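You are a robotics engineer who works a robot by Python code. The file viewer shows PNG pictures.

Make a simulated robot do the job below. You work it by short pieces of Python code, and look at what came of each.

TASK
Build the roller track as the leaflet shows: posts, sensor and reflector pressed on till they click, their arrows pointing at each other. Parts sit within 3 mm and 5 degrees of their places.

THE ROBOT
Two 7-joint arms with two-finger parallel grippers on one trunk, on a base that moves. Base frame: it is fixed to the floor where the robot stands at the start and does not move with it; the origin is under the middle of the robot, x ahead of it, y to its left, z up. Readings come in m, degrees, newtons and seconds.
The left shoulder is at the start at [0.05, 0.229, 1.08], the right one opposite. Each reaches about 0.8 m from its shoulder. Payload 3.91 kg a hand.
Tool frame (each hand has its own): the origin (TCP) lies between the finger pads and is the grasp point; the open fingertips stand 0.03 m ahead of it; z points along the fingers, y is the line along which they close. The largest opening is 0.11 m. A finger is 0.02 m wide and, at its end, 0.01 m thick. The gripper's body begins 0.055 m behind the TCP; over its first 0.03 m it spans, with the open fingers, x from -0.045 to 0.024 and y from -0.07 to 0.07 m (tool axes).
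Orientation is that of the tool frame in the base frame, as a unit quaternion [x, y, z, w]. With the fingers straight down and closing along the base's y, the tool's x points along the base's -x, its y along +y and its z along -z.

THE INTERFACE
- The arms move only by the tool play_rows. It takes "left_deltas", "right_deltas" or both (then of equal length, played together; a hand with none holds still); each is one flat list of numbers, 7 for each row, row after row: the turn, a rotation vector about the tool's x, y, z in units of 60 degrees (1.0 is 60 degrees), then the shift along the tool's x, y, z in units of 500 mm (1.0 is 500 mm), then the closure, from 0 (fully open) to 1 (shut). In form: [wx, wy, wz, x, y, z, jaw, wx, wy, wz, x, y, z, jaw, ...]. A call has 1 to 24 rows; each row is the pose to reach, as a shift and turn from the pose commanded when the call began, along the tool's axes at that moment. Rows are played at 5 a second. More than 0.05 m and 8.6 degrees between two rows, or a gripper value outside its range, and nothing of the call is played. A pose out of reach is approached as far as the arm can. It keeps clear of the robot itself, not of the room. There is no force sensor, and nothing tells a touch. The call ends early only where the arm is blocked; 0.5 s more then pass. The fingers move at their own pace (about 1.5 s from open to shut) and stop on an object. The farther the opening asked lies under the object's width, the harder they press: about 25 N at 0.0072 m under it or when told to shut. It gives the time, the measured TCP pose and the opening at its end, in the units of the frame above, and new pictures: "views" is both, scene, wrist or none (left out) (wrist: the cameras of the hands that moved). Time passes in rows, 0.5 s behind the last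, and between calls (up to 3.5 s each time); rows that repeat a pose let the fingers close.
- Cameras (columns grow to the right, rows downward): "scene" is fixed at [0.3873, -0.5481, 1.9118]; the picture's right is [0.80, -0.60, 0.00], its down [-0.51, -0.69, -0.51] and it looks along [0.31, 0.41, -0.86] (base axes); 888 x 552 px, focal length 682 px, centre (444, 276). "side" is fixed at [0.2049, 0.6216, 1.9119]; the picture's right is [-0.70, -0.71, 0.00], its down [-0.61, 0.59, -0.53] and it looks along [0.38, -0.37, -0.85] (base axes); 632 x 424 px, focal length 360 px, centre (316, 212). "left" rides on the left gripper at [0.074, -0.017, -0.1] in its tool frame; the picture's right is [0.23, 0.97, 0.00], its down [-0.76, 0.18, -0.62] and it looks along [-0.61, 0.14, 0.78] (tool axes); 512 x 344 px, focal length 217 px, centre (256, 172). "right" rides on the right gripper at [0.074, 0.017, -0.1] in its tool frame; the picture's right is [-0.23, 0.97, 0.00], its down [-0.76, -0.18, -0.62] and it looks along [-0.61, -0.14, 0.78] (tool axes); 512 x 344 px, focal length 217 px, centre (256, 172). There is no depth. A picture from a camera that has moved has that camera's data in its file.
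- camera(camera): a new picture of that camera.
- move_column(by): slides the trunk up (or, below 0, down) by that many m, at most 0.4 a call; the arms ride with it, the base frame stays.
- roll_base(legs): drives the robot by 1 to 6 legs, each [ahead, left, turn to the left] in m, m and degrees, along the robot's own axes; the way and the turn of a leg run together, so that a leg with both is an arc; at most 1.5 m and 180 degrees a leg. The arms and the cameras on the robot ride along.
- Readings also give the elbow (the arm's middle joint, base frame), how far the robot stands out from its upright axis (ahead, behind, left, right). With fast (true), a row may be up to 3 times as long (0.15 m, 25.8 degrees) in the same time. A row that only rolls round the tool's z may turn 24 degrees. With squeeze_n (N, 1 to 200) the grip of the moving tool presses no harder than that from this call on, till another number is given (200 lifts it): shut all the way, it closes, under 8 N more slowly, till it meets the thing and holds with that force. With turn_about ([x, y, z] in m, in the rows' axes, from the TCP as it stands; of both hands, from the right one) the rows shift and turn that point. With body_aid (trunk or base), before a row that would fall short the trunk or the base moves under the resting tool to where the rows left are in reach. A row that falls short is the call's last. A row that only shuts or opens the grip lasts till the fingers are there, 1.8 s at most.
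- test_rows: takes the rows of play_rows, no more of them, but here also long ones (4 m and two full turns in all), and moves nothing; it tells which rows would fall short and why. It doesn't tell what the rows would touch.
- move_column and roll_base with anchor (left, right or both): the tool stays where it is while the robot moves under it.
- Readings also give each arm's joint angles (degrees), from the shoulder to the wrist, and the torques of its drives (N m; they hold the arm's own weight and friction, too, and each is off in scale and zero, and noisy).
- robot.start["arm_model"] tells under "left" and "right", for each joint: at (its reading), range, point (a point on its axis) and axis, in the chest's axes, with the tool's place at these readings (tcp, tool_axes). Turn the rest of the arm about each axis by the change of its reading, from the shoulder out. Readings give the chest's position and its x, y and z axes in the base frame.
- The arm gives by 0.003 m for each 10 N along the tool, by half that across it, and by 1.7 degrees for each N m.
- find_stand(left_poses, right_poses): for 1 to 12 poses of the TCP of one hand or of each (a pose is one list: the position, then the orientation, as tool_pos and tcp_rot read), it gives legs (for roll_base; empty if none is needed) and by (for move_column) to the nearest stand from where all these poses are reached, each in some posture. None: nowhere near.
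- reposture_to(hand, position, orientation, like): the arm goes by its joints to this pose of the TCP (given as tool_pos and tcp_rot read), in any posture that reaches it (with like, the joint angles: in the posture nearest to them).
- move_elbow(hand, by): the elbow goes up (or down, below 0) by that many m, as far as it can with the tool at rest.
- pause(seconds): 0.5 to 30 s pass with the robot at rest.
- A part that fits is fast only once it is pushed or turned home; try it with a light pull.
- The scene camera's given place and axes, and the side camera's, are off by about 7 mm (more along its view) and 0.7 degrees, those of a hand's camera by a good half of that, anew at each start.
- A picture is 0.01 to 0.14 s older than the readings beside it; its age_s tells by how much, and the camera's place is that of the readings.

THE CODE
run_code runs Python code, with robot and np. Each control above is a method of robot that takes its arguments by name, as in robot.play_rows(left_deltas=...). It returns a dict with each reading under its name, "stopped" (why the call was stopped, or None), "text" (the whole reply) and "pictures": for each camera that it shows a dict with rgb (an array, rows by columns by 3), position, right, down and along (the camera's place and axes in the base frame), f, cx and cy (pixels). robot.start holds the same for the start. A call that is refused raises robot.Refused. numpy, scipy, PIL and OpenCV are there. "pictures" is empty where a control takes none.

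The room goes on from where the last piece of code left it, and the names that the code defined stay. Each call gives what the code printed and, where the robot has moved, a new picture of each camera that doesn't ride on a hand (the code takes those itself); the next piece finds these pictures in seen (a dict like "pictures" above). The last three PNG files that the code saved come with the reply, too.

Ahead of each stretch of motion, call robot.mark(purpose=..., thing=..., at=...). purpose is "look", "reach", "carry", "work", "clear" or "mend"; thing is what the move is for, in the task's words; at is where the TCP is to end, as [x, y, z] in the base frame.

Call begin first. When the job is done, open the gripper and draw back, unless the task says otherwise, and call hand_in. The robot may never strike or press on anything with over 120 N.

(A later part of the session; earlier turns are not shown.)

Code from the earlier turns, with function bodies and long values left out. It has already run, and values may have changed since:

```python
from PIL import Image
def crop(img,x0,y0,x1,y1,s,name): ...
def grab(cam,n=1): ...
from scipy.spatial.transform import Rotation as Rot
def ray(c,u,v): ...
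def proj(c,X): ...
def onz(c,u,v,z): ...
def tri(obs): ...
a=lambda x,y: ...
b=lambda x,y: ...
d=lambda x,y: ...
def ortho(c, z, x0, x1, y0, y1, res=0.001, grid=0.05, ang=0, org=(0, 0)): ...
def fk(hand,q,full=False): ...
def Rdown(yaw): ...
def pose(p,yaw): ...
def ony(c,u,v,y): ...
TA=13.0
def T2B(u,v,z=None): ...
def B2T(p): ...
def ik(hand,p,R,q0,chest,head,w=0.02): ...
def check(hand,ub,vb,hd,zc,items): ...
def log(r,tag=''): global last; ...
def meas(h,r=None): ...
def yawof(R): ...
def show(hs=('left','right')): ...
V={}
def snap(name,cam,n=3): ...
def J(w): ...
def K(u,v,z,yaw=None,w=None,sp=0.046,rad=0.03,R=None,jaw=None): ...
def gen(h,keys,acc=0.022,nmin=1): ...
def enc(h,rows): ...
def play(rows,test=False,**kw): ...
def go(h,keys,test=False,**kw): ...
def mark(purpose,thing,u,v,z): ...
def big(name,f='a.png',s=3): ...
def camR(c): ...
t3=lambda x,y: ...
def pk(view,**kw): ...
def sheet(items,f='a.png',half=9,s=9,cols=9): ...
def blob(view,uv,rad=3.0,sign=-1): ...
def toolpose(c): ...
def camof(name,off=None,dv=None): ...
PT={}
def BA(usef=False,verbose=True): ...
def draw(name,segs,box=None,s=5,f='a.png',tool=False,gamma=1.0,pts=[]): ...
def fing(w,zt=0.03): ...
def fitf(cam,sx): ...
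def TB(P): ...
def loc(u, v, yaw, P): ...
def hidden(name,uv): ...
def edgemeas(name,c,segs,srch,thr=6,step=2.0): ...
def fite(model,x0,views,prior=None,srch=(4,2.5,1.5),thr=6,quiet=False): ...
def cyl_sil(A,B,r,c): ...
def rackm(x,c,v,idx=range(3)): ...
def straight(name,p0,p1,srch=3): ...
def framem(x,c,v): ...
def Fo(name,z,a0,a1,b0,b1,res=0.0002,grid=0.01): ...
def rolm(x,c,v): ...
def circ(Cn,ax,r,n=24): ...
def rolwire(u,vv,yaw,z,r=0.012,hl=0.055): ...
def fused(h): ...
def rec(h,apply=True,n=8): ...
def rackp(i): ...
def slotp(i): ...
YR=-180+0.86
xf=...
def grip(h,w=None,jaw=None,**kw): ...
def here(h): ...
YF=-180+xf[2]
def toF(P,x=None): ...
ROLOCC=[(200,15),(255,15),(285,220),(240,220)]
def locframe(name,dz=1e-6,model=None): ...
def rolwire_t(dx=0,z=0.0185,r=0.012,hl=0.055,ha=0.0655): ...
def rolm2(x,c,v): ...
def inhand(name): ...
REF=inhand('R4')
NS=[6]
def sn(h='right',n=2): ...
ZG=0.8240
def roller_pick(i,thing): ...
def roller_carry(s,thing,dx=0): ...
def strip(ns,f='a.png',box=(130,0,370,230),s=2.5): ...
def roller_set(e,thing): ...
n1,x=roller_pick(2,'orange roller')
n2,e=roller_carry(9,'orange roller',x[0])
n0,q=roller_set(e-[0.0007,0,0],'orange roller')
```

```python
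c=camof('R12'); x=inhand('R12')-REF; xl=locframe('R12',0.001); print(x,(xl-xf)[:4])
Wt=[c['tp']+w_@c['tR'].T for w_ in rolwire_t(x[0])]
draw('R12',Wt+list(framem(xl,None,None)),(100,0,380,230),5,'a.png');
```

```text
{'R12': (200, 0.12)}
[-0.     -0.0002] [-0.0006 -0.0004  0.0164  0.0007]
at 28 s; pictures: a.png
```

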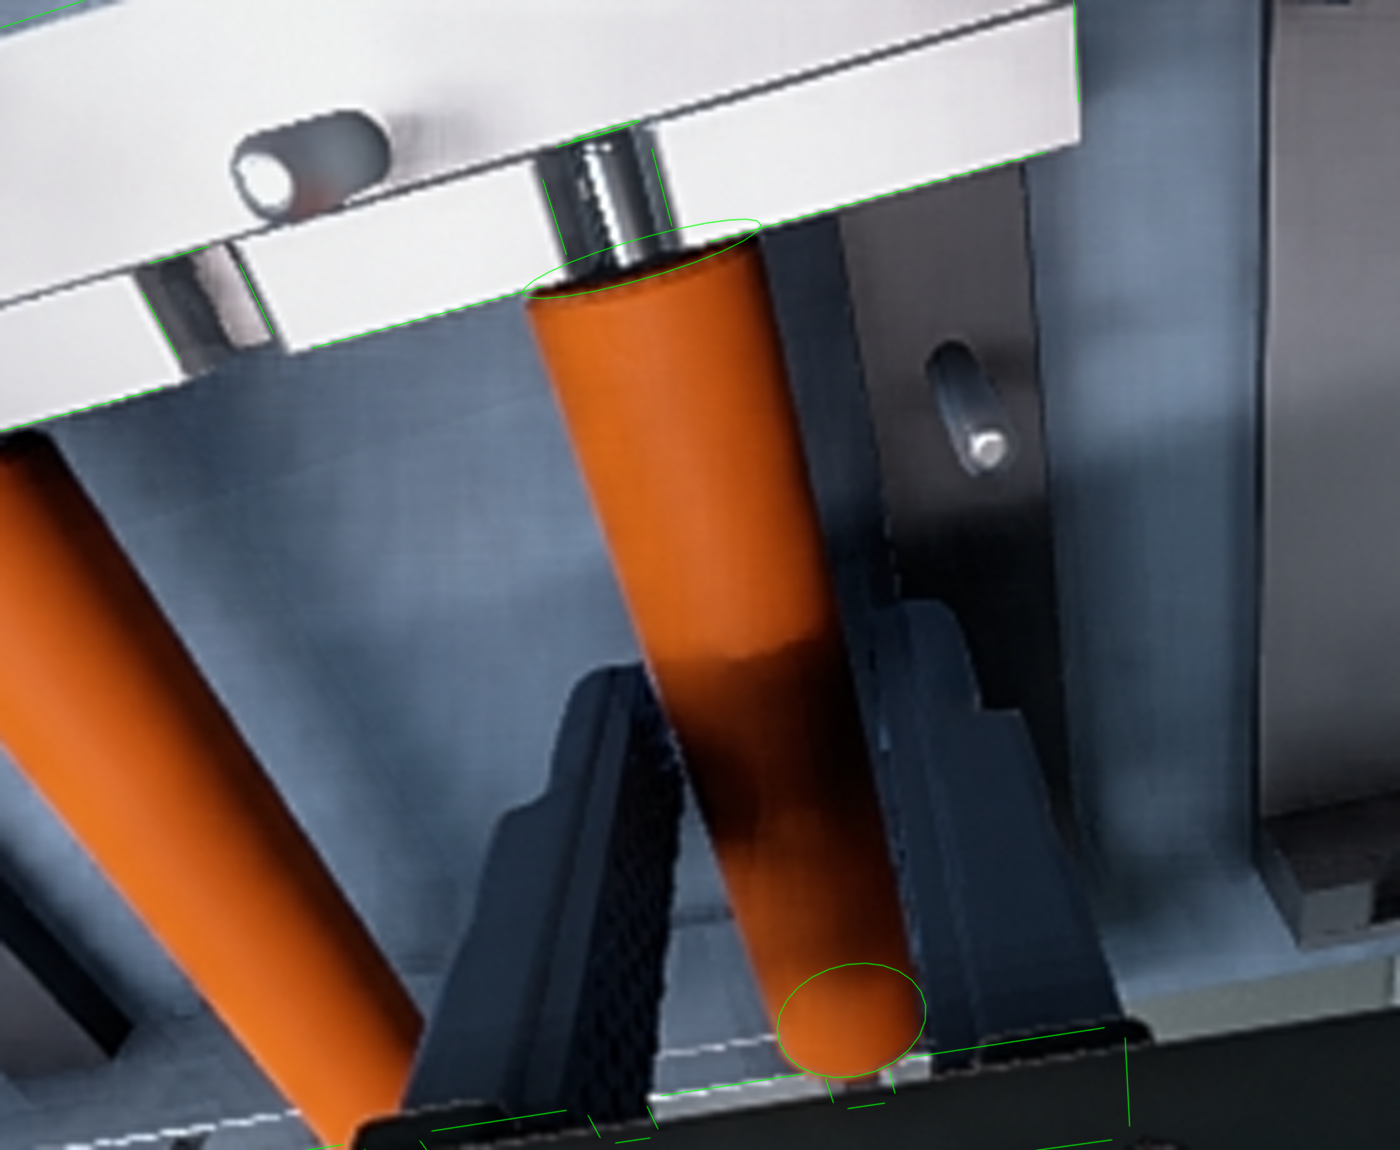

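```python
XH=[np.zeros(2)]
def roller_carry(s,thing,dx=0):
    grip('right',jaw=1.0)
    u0,v0,_=here('right'); u,v=slotp(s); u-=dx+0.0004
    mark('carry',thing,u,v,0.841)
    go('right',[K(u0,v0,0.895,sp=0.03,rad=0.03),K(u,v,0.895,YF,rad=0.025),K(u,v,0.857,sp=0.025)])
    rec('right'); n=sn(); V[n]['occ']=[ROLOCC]; x=inhand(n)-REF; XH[0]=x
    xl=locframe(n,0.001); c=camof(n); q=toF(c['tp']+c['tR']@[0.0004+x[0],x[1],0.0185],xl)
    e=q-[0,xf[7]+(5-s)*0.04,xl[3]-0.0047]; dy=yawof(Rot.from_matrix(c['tR']))+180-xl[2]
    print(n,'in hand',(x*1000).round(1),'frame shift',((xl-xf)[[0,1,3]]*1000).round(1),'off seat mm',(e*1000).round(1),'yaw',round(dy,2)); return n,e
def roller_set(e,thing):
    u,v,z=here('right')
    go('right',[K(u-e[0],v-e[1],z-0.006,sp=0.012,rad=0.003),K(u-e[0],v-e[1],z-e[2]-0.0002,sp=0.008)])
    mark('clear',thing,u,v,0.885)
    grip('right',w=0.028); n=sn(); V[n]['occ']=[ROLOCC]; x=XH[0]
    xl=locframe(n,0.001); c=camof(n); q=toF(c['tp']+c['tR']@[0.0004+x[0],x[1],0.0185],xl)
    print(n,'seated at',((q-[0,0,xl[3]])*1000).round(1)); return n,q-[0,0,xl[3]]
n1,x=roller_pick(3,'steel roller')
strip([n1],s=2)
assert np.abs(x).max()<0.0025
n2,e=roller_carry(1,'steel roller',x[0])
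c=camof(n2); Wt=[c['tp']+w_@c['tR'].T for w_ in rolwire_t(XH[0][0])]
Image.fromarray(np.hstack([draw(n1,[],(130,0,370,230),3,None),draw(n2,Wt,(130,0,370,230),3,None)])).save('a.png'); show()
```

```text
r 9 rows t=30.7 T [ 0.6686 -0.4359  0.8223] yaw -178.75 err mm [ 0.7  0.1 -1.7] deg [ 0.11 -0.01  0.39] w 0.0277
 fused err mm [-0.1  0.4 -2.3] deg [0.1  0.04 0.36] corr [ 0.1  0.1 -0.3] [0.03 0.01 0.02]
R13 in hand [-0.8 -0.4]
r 1 rows t=31.2 T [ 0.6686 -0.4356  0.8228] yaw -178.86 err mm [ 0.6  0.4 -0.9] deg [ 0.09 -0.02  0.25] w 0.0225
r 16 rows t=34.8 T [0.6703 0.0884 0.8567] yaw -180.60 err mm [ 0.8  1.3 -0.3] deg [0.01 0.11 0.19] w 0.0225
 fused err mm [ 0.6  1.2 -0.6] deg [0.06 0.11 0.09] corr [-0.   0.1 -0.2] [-0.01  0.    0.01]
{'R14': (159, 0.2)}
R14 in hand [-0.8 -0.3] frame shift [ 0.7 -0.1  0.8] off seat mm [-0.4  1.6 14.7] yaw 0.13
left T [0.6209 0.3601 1.0386] yaw -0.03 tilt [ 0.11 -0.01] w 0.1102 q [112.1, 83.9, -84.6, 112.1, 103.3, -114.2, 31.2] elb [0.38 0.48 1.11]
right T [0.6703 0.0884 0.8567] yaw -180.60 tilt [-0.11  0.01] w 0.0225 q [98.4, -11.3, -105.8, 77.1, -77.7, 75.1, 86.2] elb [ 0.63 -0.2   1.12]
t 34.8 stopped None
at 35 s; pictures: scene, side, a.png
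```

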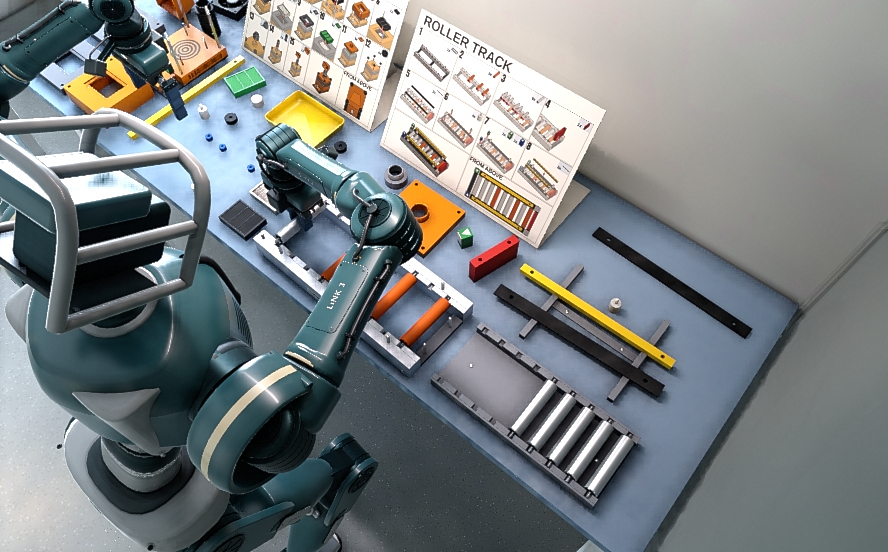

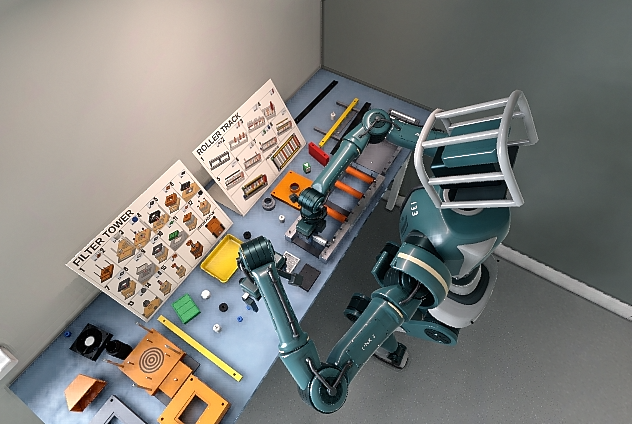

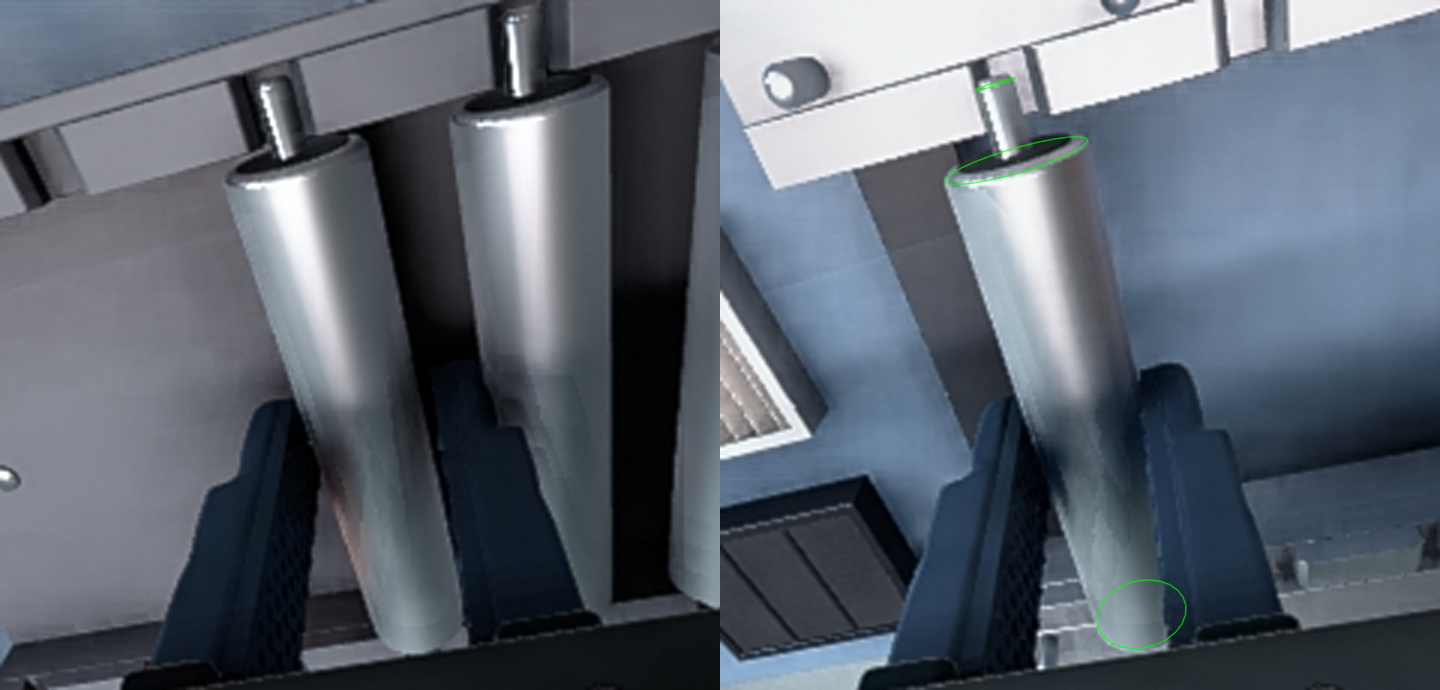

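```python
ns=[]
n0,q=roller_set(e*[.7,.7,1]+[0,0,0.001],'steel roller'); ns.append(n0)
for i,s in[(4,2),(5,3)]:
    assert abs(q[0])<0.0025 and q[2]<-0.003
    n1,x=roller_pick(i,'steel roller')
    assert np.abs(x).max()<0.0025
    n2,e=roller_carry(s,'steel roller',x[0])
    assert np.abs(e[:2]).max()<0.003
    n0,q=roller_set(e*[.7,.7,1],'steel roller'); ns.append(n0)
strip(ns,s=2)
```

```text
r 2 rows t=35.5 T [0.6696 0.0878 0.8405] yaw -180.60 err mm [-0.1  1.7 -0.4] deg [ 0.01 -0.    0.18] w 0.0225
r 1 rows t=36.1 T [0.6698 0.0877 0.8403] yaw -180.60 err mm [ 0.1  1.6 -0.6] deg [ 0.01 -0.    0.18] w 0.028
{'R15': (161, 0.17)}
R15 seated at [  0.1 158.4  -4.8]
r 17 rows t=40.0 T [ 0.6696 -0.4748  0.8239] yaw -179.11 err mm [ 1.1 -0.8 -0.1] deg [ 0.1  -0.13  0.03] w 0.028
 fused err mm [ 1.  -1.5 -0.4] deg [ 0.09 -0.2   0.03] corr [ 0.2 -0.1 -0.1] [ 0.01 -0.04  0.03]
R16 in hand [-1.4 -1.6]
r 1 rows t=40.5 T [ 0.6703 -0.4735  0.8241] yaw -179.11 err mm [1.6 0.6 0.2] deg [ 0.1  -0.08  0.01] w 0.0225
r 16 rows t=44.3 T [0.6705 0.0464 0.8581] yaw -180.83 err mm [ 1.  -0.7  1.1] deg [-0.23  0.03 -0.04] w 0.0225
 fused err mm [ 0.2 -0.7  0.9] deg [-0.23  0.09 -0.12] corr [-0.1 -0.1  0.2] [0.02 0.02 0.01]
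{'R17': (210, 0.17)}
R17 in hand [-1.5 -0.2] frame shift [ 0.5 -0.5  0.6] off seat mm [-0.6 -0.  16.4] yaw -0.01
r 2 rows t=45.2 T [0.67   0.0477 0.8408] yaw -180.95 err mm [0.1 0.7 0.2] deg [-0.24  0.01 -0.17] w 0.0225
r 1 rows t=46.0 T [0.6708 0.0463 0.8419] yaw -180.95 err mm [ 0.9 -0.7  1.3] deg [-0.24  0.01 -0.17] w 0.0277
{'R18': (208, 0.17)}
R18 seated at [  0.2 117.5  -4.2]
r 17 rows t=49.8 T [ 0.6687 -0.5125  0.8241] yaw -179.33 err mm [-0.4 -0.5  0.1] deg [-0.01 -0.11 -0.19] w 0.0277
 fused err mm [-0.8 -0.   0.3] deg [-0.01 -0.08 -0.2 ] corr [0.1 0.1 0. ] [ 0.01 -0.02 -0.02]
R19 in hand [-1.1  0.8]
r 1 rows t=50.4 T [ 0.6678 -0.5102  0.826 ] yaw -179.33 err mm [-1.3  1.7  2. ] deg [-0.02 -0.09 -0.17] w 0.0228
r 16 rows t=54.0 T [0.6687 0.0098 0.8587] yaw -180.83 err mm [0.  2.7 1.7] deg [-0.11  0.01 -0.04] w 0.0
 fused err mm [-1.1  2.4  1.7] deg [-0.18  0.02 -0.12] corr [-0.2  0.3  0.1] [-0.   -0.02 -0.01]
Traceback (most recent call last):
  File "code32", line 8, in roller_carry
    rec('right'); n=sn(); V[n]['occ']=[ROLOCC]; x=inhand(n)-REF; XH[0]=x
                                                  ~~~~~~^^^
  File "code28", line 10, in inhand
    oc=V[name].pop('occ',[]); x=fite(m,[0.0005,0],[name],prior=[.003,.001],srch=(4,2,1.5),quiet=True); V[name]['occ']=oc
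                                ~~~~^^^^^^^^^^^^^^^^^^^^^^^^^^^^^^^^^^^^^^^^^^^^^^^^^^^^^^^^^^^^^^^^^
  File "code18", line 58, in fite
    x=least_squares(f,x,x_scale=np.minimum(prior,0.01),loss='cauchy').x
      ~~~~~~~~~~~~~^^^^^^^^^^^^^^^^^^^^^^^^^^^^^^^^^^^^^^^^^^^^^^^^^^
  File "code18", line 57, in f
    return r if split else np.r_[np.concatenate(list(r.values()))/0.5,(x-x00)/prior]
                                 ~~~~~~~~~~~~~~^^^^^^^^^^^^^^^^^^
ValueError: need at least one array to concatenate
at 54 s; pictures: scene, side
```

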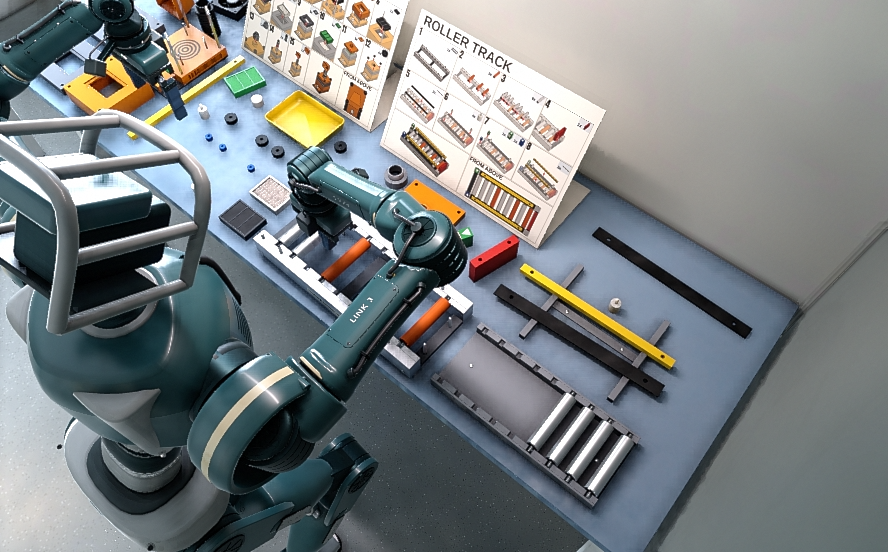

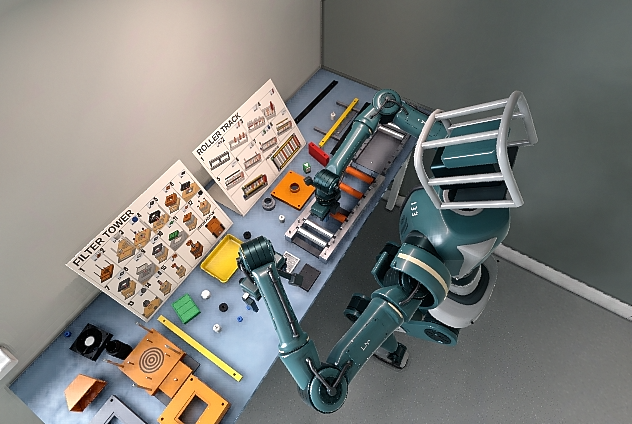

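```python
snap('S1','scene'); 
Image.fromarray(np.vstack([ortho(camof(v),0.805,0.58,0.76,-0.66,-0.26,0.0003,0.02,ang=TA) for v in['S1','S0']])).save('a.png')
strip(['R13','R16','R19'],'b.png',s=2.2)
def tool_on(name,uv,axis,val):
    c=camof(name); o,d_=ray(c,*uv); o=c['tR'].T@(o-c['tp']); d_=c['tR'].T@d_; return o+d_*(val-o[axis])/d_[axis]
for p in[(828,175),(900,157),(955,175),(1005,340),(1065,342),(1125,520),(1240,825)]: print(tool_on('R2',(170+p[0]/8,100+p[1]/8),0,0.01)-[0,0.014,0])
for n in['R3','R7','R10','R13','R16','R19']: print(n,B2T(camof(n)['tp']))
```

```text
[0.01   0.0008 0.0258]
[0.01   0.0065 0.0262]
[0.01   0.0103 0.0213]
[ 0.01    0.0105 -0.0028]
[ 0.01    0.0141 -0.0044]
[ 0.01    0.0141 -0.0234]
[ 0.01    0.0147 -0.0464]
R3 [ 0.6662 -0.3231  0.8241]
R7 [ 0.6648 -0.3607  0.8233]
R10 [ 0.6679 -0.3978  0.8236]
R13 [ 0.6678 -0.4356  0.8217]
R16 [ 0.6695 -0.4755  0.8236]
R19 [ 0.6682 -0.512   0.8243]
at 54 s; pictures: a.png, b.png
```

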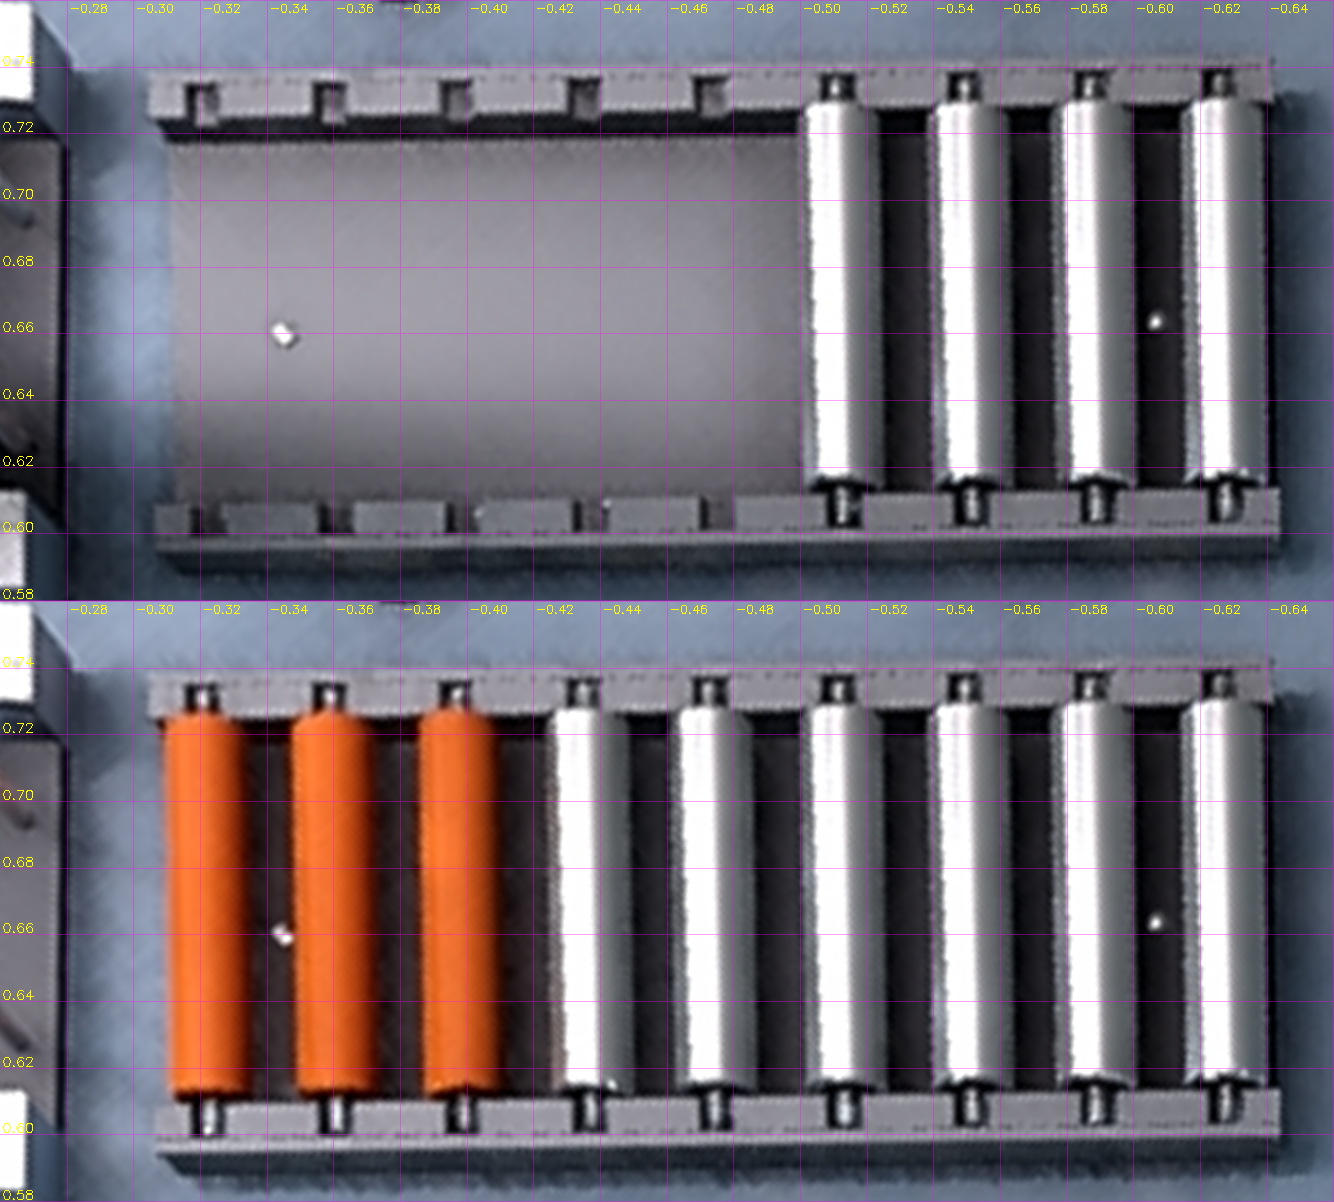

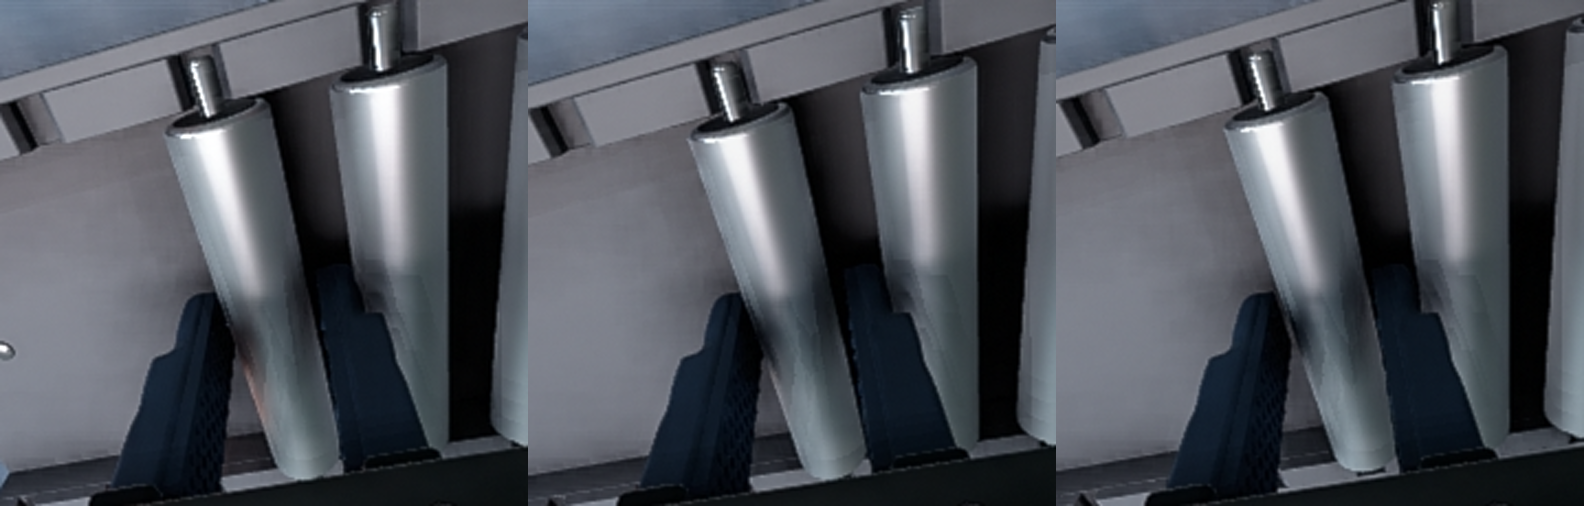

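```python
c=camof('R3'); zs=np.linspace(0.78,0.83,101); pr=proj(c,np.c_[np.tile(PT['spF'][:2],(101,1)),zs]); print('crossbar top',zs[np.linalg.norm(pr-t3(453,342),axis=1).argmin()])
def inhand3(name,z0=0.0135):
    def m(x,c,v):
        t=np.radians(np.linspace(-70,70,9)); Pn=np.c_[np.full(9,0.055+x[0]),x[1]+0.0115*np.sin(t),x[2]-0.0115*np.cos(t)]
        segs=[[Pn[i],Pn[i+1]] for i in range(8)]
        ct=dict(position=c['tR'].T@(c['position']-c['tp']))
        segs+=cyl_sil(np.array([0.02,x[1],x[2]]),np.array([0.05,x[1],x[2]]),0.012,ct)
        return c['tp']+np.array(segs)@c['tR'].T
    oc=V[name].pop('occ',[]); x=fite(m,[0.0005,0,z0],[name],prior=[.003,.001,1e-5],srch=(4,2,1.5),quiet=True); V[name]['occ']=oc
    return x[:2]
inhand=inhand3; ZG=0.8190; ZH=0.0135
def roller_pick(i,thing,purpose='reach'):
    u0,v0,_=here('right'); u,v=rackp(i)
    mark(purpose,thing,u,v,ZG)
    go('right',[K(u0,v0,0.885,sp=0.04,rad=0.025),K(u,v,0.885,YR,w=0.028,rad=0.035),K(u,v,0.845,sp=0.03,rad=0.005),K(u,v,ZG,sp=0.015)])
    rec('right'); n=sn(); x=inhand(n)-REF; print(n,'in hand',(x*1000).round(1)); return n,x
def roller_carry(s,thing,dx=0):
    grip('right',jaw=1.0)
    u0,v0,_=here('right'); u,v=slotp(s); u-=dx+0.0004
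    mark('carry',thing,u,v,0.836)
    go('right',[K(u0,v0,0.893,sp=0.025,rad=0.03),K(u,v,0.893,YF,rad=0.025),K(u,v,0.852,sp=0.025)])
    assert last['right_width']>0.02
    rec('right'); n=sn(); V[n]['occ']=[ROLOCC]; x=inhand(n)-REF; XH[0]=x
    xl=locframe(n,0.001); c=camof(n); q=toF(c['tp']+c['tR']@[0.0004+x[0],x[1],ZH],xl)
    e=q-[0,xf[7]+(5-s)*0.04,xl[3]-0.0047]; dy=yawof(Rot.from_matrix(c['tR']))+180-xl[2]
    print(n,'in hand',(x*1000).round(1),'frame shift',((xl-xf)[[0,1,3]]*1000).round(1),'off seat mm',(e*1000).round(1),'yaw',round(dy,2)); return n,e
def roller_set(e,thing):
    u,v,z=here('right')
    go('right',[K(u-e[0],v-e[1],z-0.006,sp=0.012,rad=0.003),K(u-e[0],v-e[1],z-e[2]-0.0002,sp=0.008)])
    mark('clear',thing,u,v,0.885)
    grip('right',w=0.028); n=sn(); V[n]['occ']=[ROLOCC]; x=XH[0]
    xl=locframe(n,0.001); c=camof(n); q=toF(c['tp']+c['tR']@[0.0004+x[0],x[1],ZH],xl)
    print(n,'seated at',((q-[0,0,xl[3]])*1000).round(1)); return n,q-[0,0,xl[3]]
n1,x=roller_pick(5,'steel roller','mend')
assert np.abs(x).max()<0.0025
n2,e=roller_carry(3,'steel roller',x[0])
c=camof(n2); Wt=[c['tp']+w_@c['tR'].T for w_ in rolwire_t(XH[0][0],ZH)]
Image.fromarray(np.hstack([draw(n1,[],(130,0,370,230),3,None),draw(n2,Wt,(130,0,370,230),3,None)])).save('a.png')
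```

```text
crossbar top 0.7965
r 16 rows t=57.8 T [ 0.67   -0.513   0.8201] yaw -179.22 err mm [ 1.3 -1.   1.1] deg [ 0.09 -0.24 -0.08] w 0.0281
 fused err mm [ 0.8 -1.7  0.8] deg [ 0.09 -0.2  -0.08] corr [ 0.1 -0.2  0.1] [ 0.01 -0.03 -0.  ]
R21 in hand [ 0.4 -1.6]
r 1 rows t=58.4 T [ 0.6698 -0.5115  0.8195] yaw -179.22 err mm [1.1 0.7 0.4] deg [ 0.21 -0.11 -0.08] w 0.0228
r 16 rows t=62.2 T [0.6682 0.0059 0.8524] yaw -180.83 err mm [ 0.9 -1.1  0.4] deg [-0.11  0.01 -0.04] w 0.0228
 fused err mm [ 0.5 -0.4 -0.4] deg [-0.12  0.   -0.07] corr [ 0.1 -0.1 -0.3] [-0.02  0.02 -0.  ]
{'R22': (217, 0.17)}
R22 in hand [-1.   0.1] frame shift [0.5 0.8 0.4] off seat mm [-1.4 -1.4 15.3] yaw -0.02
at 62 s; pictures: scene, side, a.png
```

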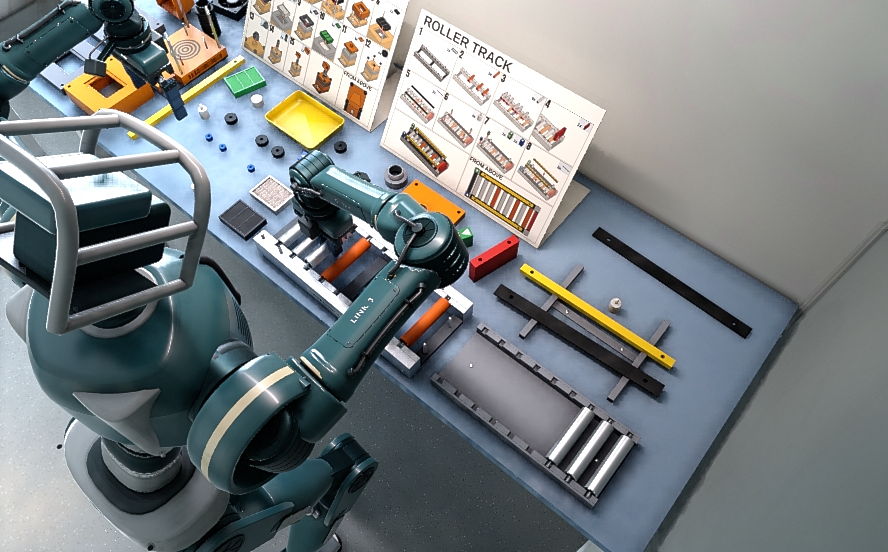

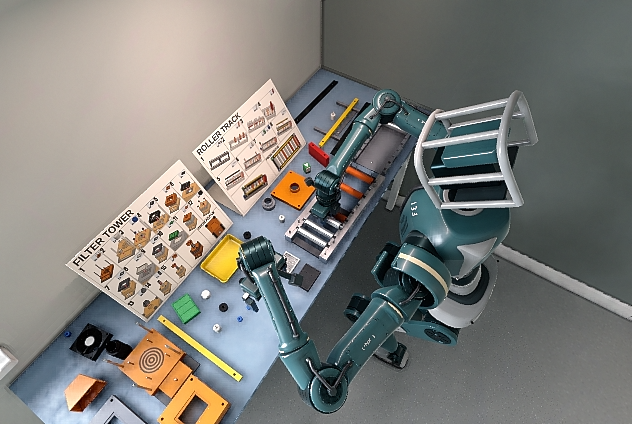

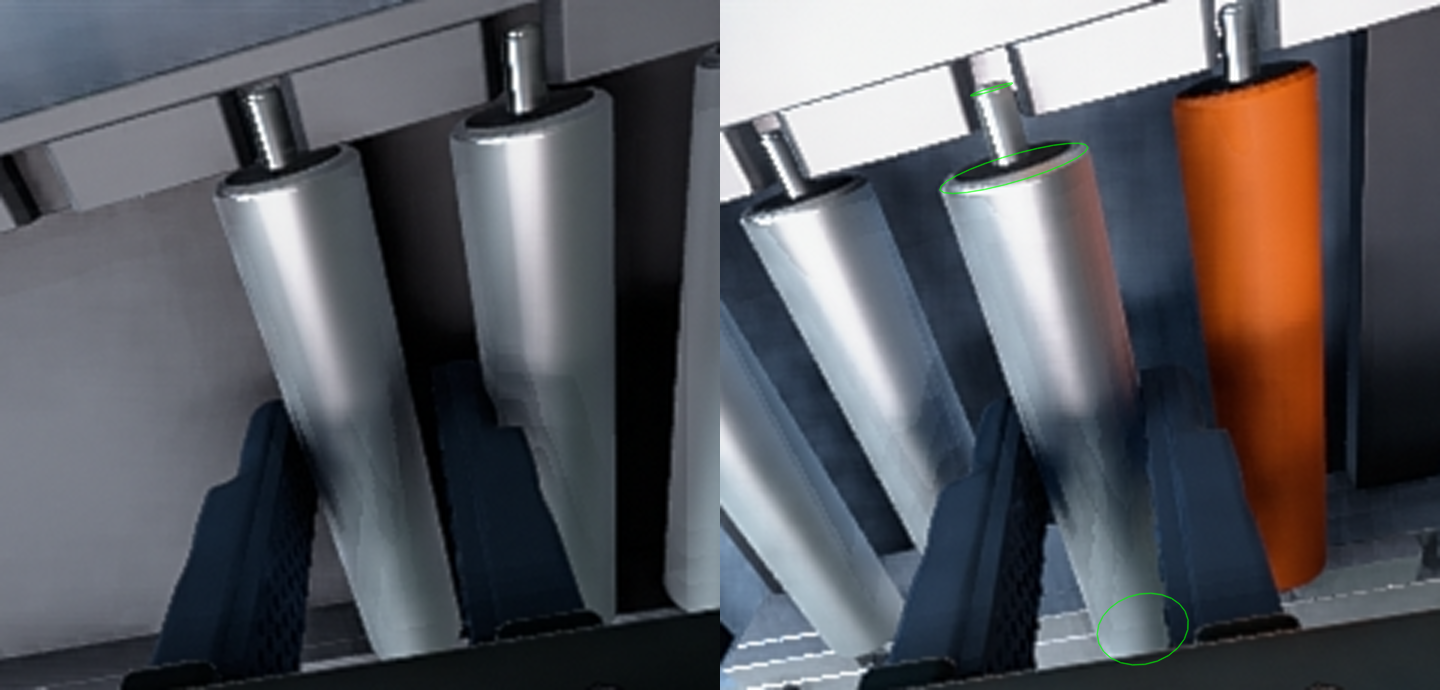

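```python
ns=[]
n0,q=roller_set(e*[1,.8,1],'steel roller'); ns.append(n0)
for i,s in[(6,5),(7,6)]:
    assert abs(q[0])<0.0025 and q[2]<-0.003
    n1,x=roller_pick(i,'steel roller')
    assert np.abs(x).max()<0.003
    n2,e=roller_carry(s,'steel roller',-0.0005)
    assert np.abs(e[:2]).max()<0.0035
    n0,q=roller_set(e*[.8,.8,1],'steel roller'); ns.append(n0)
strip(ns,s=2.2)
```

```text
r 2 rows t=63.1 T [0.6684 0.0079 0.8348] yaw -180.83 err mm [-0.4 -0.2 -1.4] deg [-0.09 -0.01 -0.04] w 0.0228
r 1 rows t=63.6 T [0.6685 0.0079 0.8351] yaw -180.83 err mm [-0.3 -0.2 -1.1] deg [-0.11 -0.12 -0.04] w 0.0278
{'R23': (198, 0.14)}
R23 seated at [ 0.4 78.1 -5.1]
r 17 rows t=67.6 T [ 0.6703 -0.549   0.8201] yaw -179.11 err mm [1.1 1.  1.1] deg [-0.01 -0.11  0.03] w 0.0278
 fused err mm [0.8 0.7 1.5] deg [-0.01 -0.06 -0.04] corr [0.1 0.  0.6] [-0.04 -0.02 -0.02]
R24 in hand [-1.7  1. ]
r 1 rows t=68.2 T [ 0.6702 -0.5491  0.8201] yaw -179.22 err mm [1.  0.8 0.5] deg [ 0.02 -0.09 -0.06] w 0.0227
r 15 rows t=71.6 T [ 0.6654 -0.072   0.8512] yaw -180.71 err mm [-1.6  0.9 -0.8] deg [-0.23  0.03  0.07] w 0.0227
 fused err mm [-1.6  1.3 -0.7] deg [-0.16  0.01 -0.05] corr [-0.2  0.  -0. ] [-0.01 -0.02  0.  ]
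{'R25': (267, 0.2)}
R25 in hand [-1.3  0.3] frame shift [-0.8  0.9 -0.2] off seat mm [-1.7  0.1 15.6] yaw -0.04
r 2 rows t=72.4 T [ 0.6668 -0.071   0.8357] yaw -180.82 err mm [-1.3  1.9 -0.5] deg [-0.28 -0.52 -0.04] w 0.0228
r 1 rows t=73.0 T [ 0.6672 -0.0725  0.8338] yaw -180.71 err mm [-0.9  0.4 -2.4] deg [-0.07  0.27  0.07] w 0.0282
{'R26': (209, 0.15)}
R26 seated at [-0.7 -2.1 -6.5]
r 16 rows t=76.7 T [ 0.6695 -0.5892  0.8183] yaw -178.99 err mm [-0.3 -1.2 -0.7] deg [0.24 0.09 0.15] w 0.0282
 fused err mm [ 0.3 -1.8 -0.8] deg [0.28 0.06 0.02] corr [-0.1 -0.  -0. ] [ 0.01  0.02 -0.01]
R27 in hand [-1.4 -1.3]
r 1 rows t=77.2 T [ 0.6695 -0.5889  0.8184] yaw -179.10 err mm [-0.2 -0.9 -0.6] deg [0.23 0.07 0.04] w 0.0228
r 15 rows t=80.7 T [ 0.6655 -0.1109  0.8516] yaw -180.83 err mm [-1.   2.1 -0.4] deg [-0.2   0.26 -0.04] w 0.0228
 fused err mm [-0.6  1.4 -0.8] deg [-0.25  0.21 -0.1 ] corr [-0.1  0.3 -0.2] [-0.01  0.01  0.  ]
{'R28': (283, 0.18)}
R28 in hand [-1.1 -0.1] frame shift [-0.3  0.2  0.6] off seat mm [-1.   1.3 14.7] yaw -0.04
r 2 rows t=81.3 T [ 0.6674 -0.1132  0.8379] yaw -180.83 err mm [0.3 0.4 1. ] deg [-0.2   0.13 -0.04] w 0.0228
r 1 rows t=81.9 T [ 0.6675 -0.1134  0.8378] yaw -180.83 err mm [0.3 0.3 0.9] deg [-0.09  0.12 -0.04] w 0.0276
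{'R29': (206, 0.14)}
R29 seated at [ -0.1 -43.1  -3.5]
at 82 s; pictures: scene, side, a.png
```

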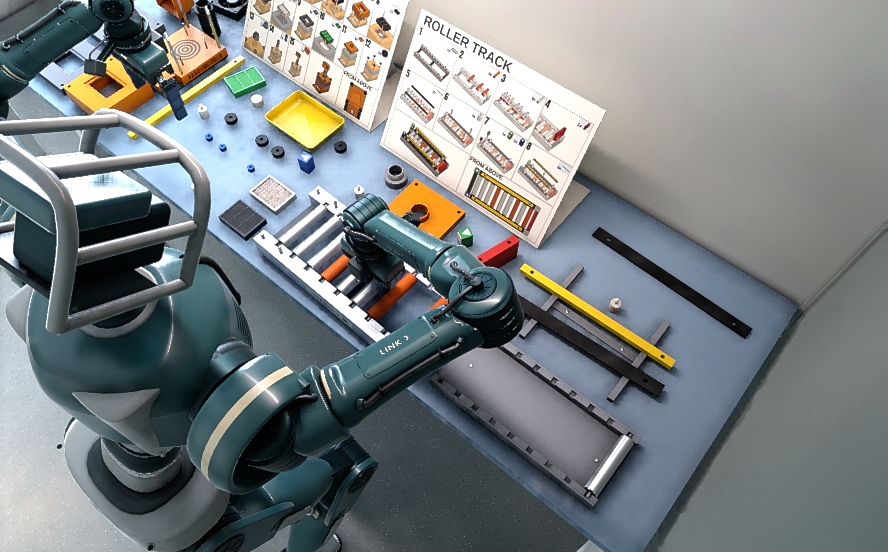

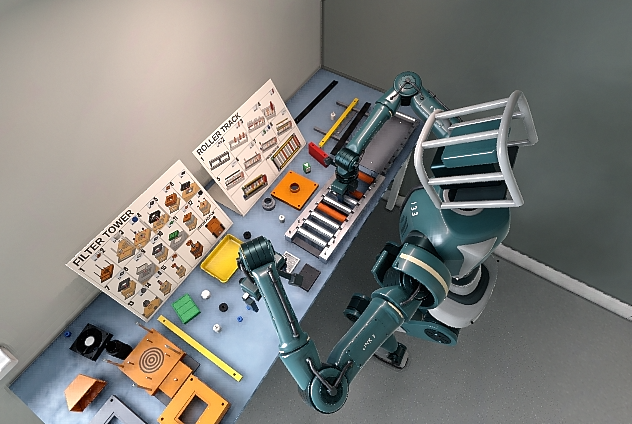

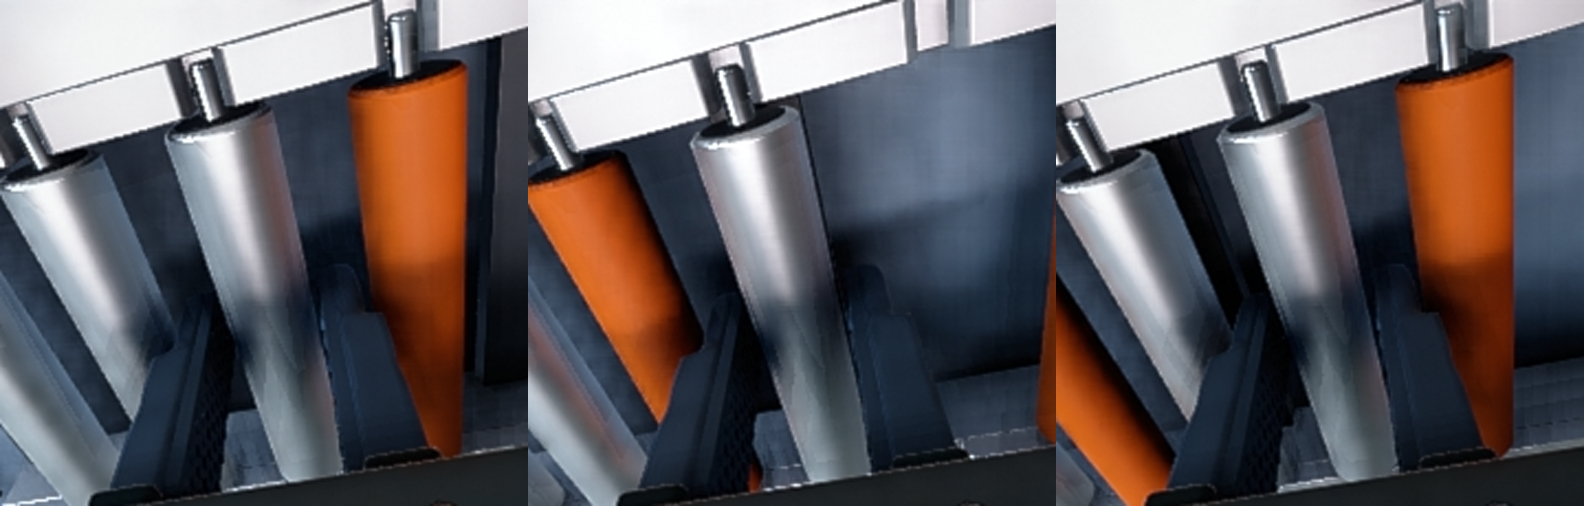

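```python
n1,x=roller_pick(8,'steel roller')
snap('S2','scene'); snap('D2','side')
assert np.abs(x).max()<0.003
n2,e=roller_carry(8,'steel roller',-0.0008)
assert np.abs(e[:2]).max()<0.0035
n0,q=roller_set(e*[.8,.8,1],'steel roller')
Image.fromarray(np.vstack([Fo(v,xf[3],-.1,.1,-.22,.22,0.0003,0.02) for v in['S2','D2']])).save('a.png')
big(n0,'b.png')
```

```text
r 16 rows t=85.6 T [ 0.6707 -0.6275  0.8185] yaw -179.22 err mm [ 0.4 -1.5 -0.5] deg [ 0.01  0.11 -0.08] w 0.0276
 fused err mm [ 0.6 -2.   0.5] deg [-0.02  0.09 -0.12] corr [ 0.2 -0.2  0.2] [-0.01  0.01  0.01]
R30 in hand [-1.4 -1.5]
r 1 rows t=86.2 T [ 0.6722 -0.6265  0.8195] yaw -179.22 err mm [ 1.6 -0.3  0.3] deg [ 0.14  0.09 -0.09] w 0.0229
r 14 rows t=89.6 T [ 0.6653 -0.1932  0.8506] yaw -180.83 err mm [-0.4 -0.3 -1.4] deg [ 0.03  0.23 -0.04] w 0.0229
 fused err mm [-0.5 -0.  -1.7] deg [ 0.04  0.18 -0.08] corr [ 0.1 -0.3 -0.4] [-0.02  0.02 -0.01]
{'R31': (268, 0.16)}
R31 in hand [-1.5 -0.1] frame shift [-0.8  0.3 -0.2] off seat mm [-0.6 -0.2 14.6] yaw -0.11
r 2 rows t=90.4 T [ 0.6657 -0.1923  0.8367] yaw -180.71 err mm [-0.5  0.7 -0.1] deg [0.04 0.21 0.08] w 0.0229
r 1 rows t=91.0 T [ 0.6657 -0.1923  0.8366] yaw -180.71 err mm [-0.5  0.7 -0.2] deg [0.04 0.21 0.08] w 0.0277
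{'R32': (194, 0.14)}
R32 seated at [  -0.2 -122.2   -5.4]
at 91 s; pictures: scene, side, a.png, b.png
```

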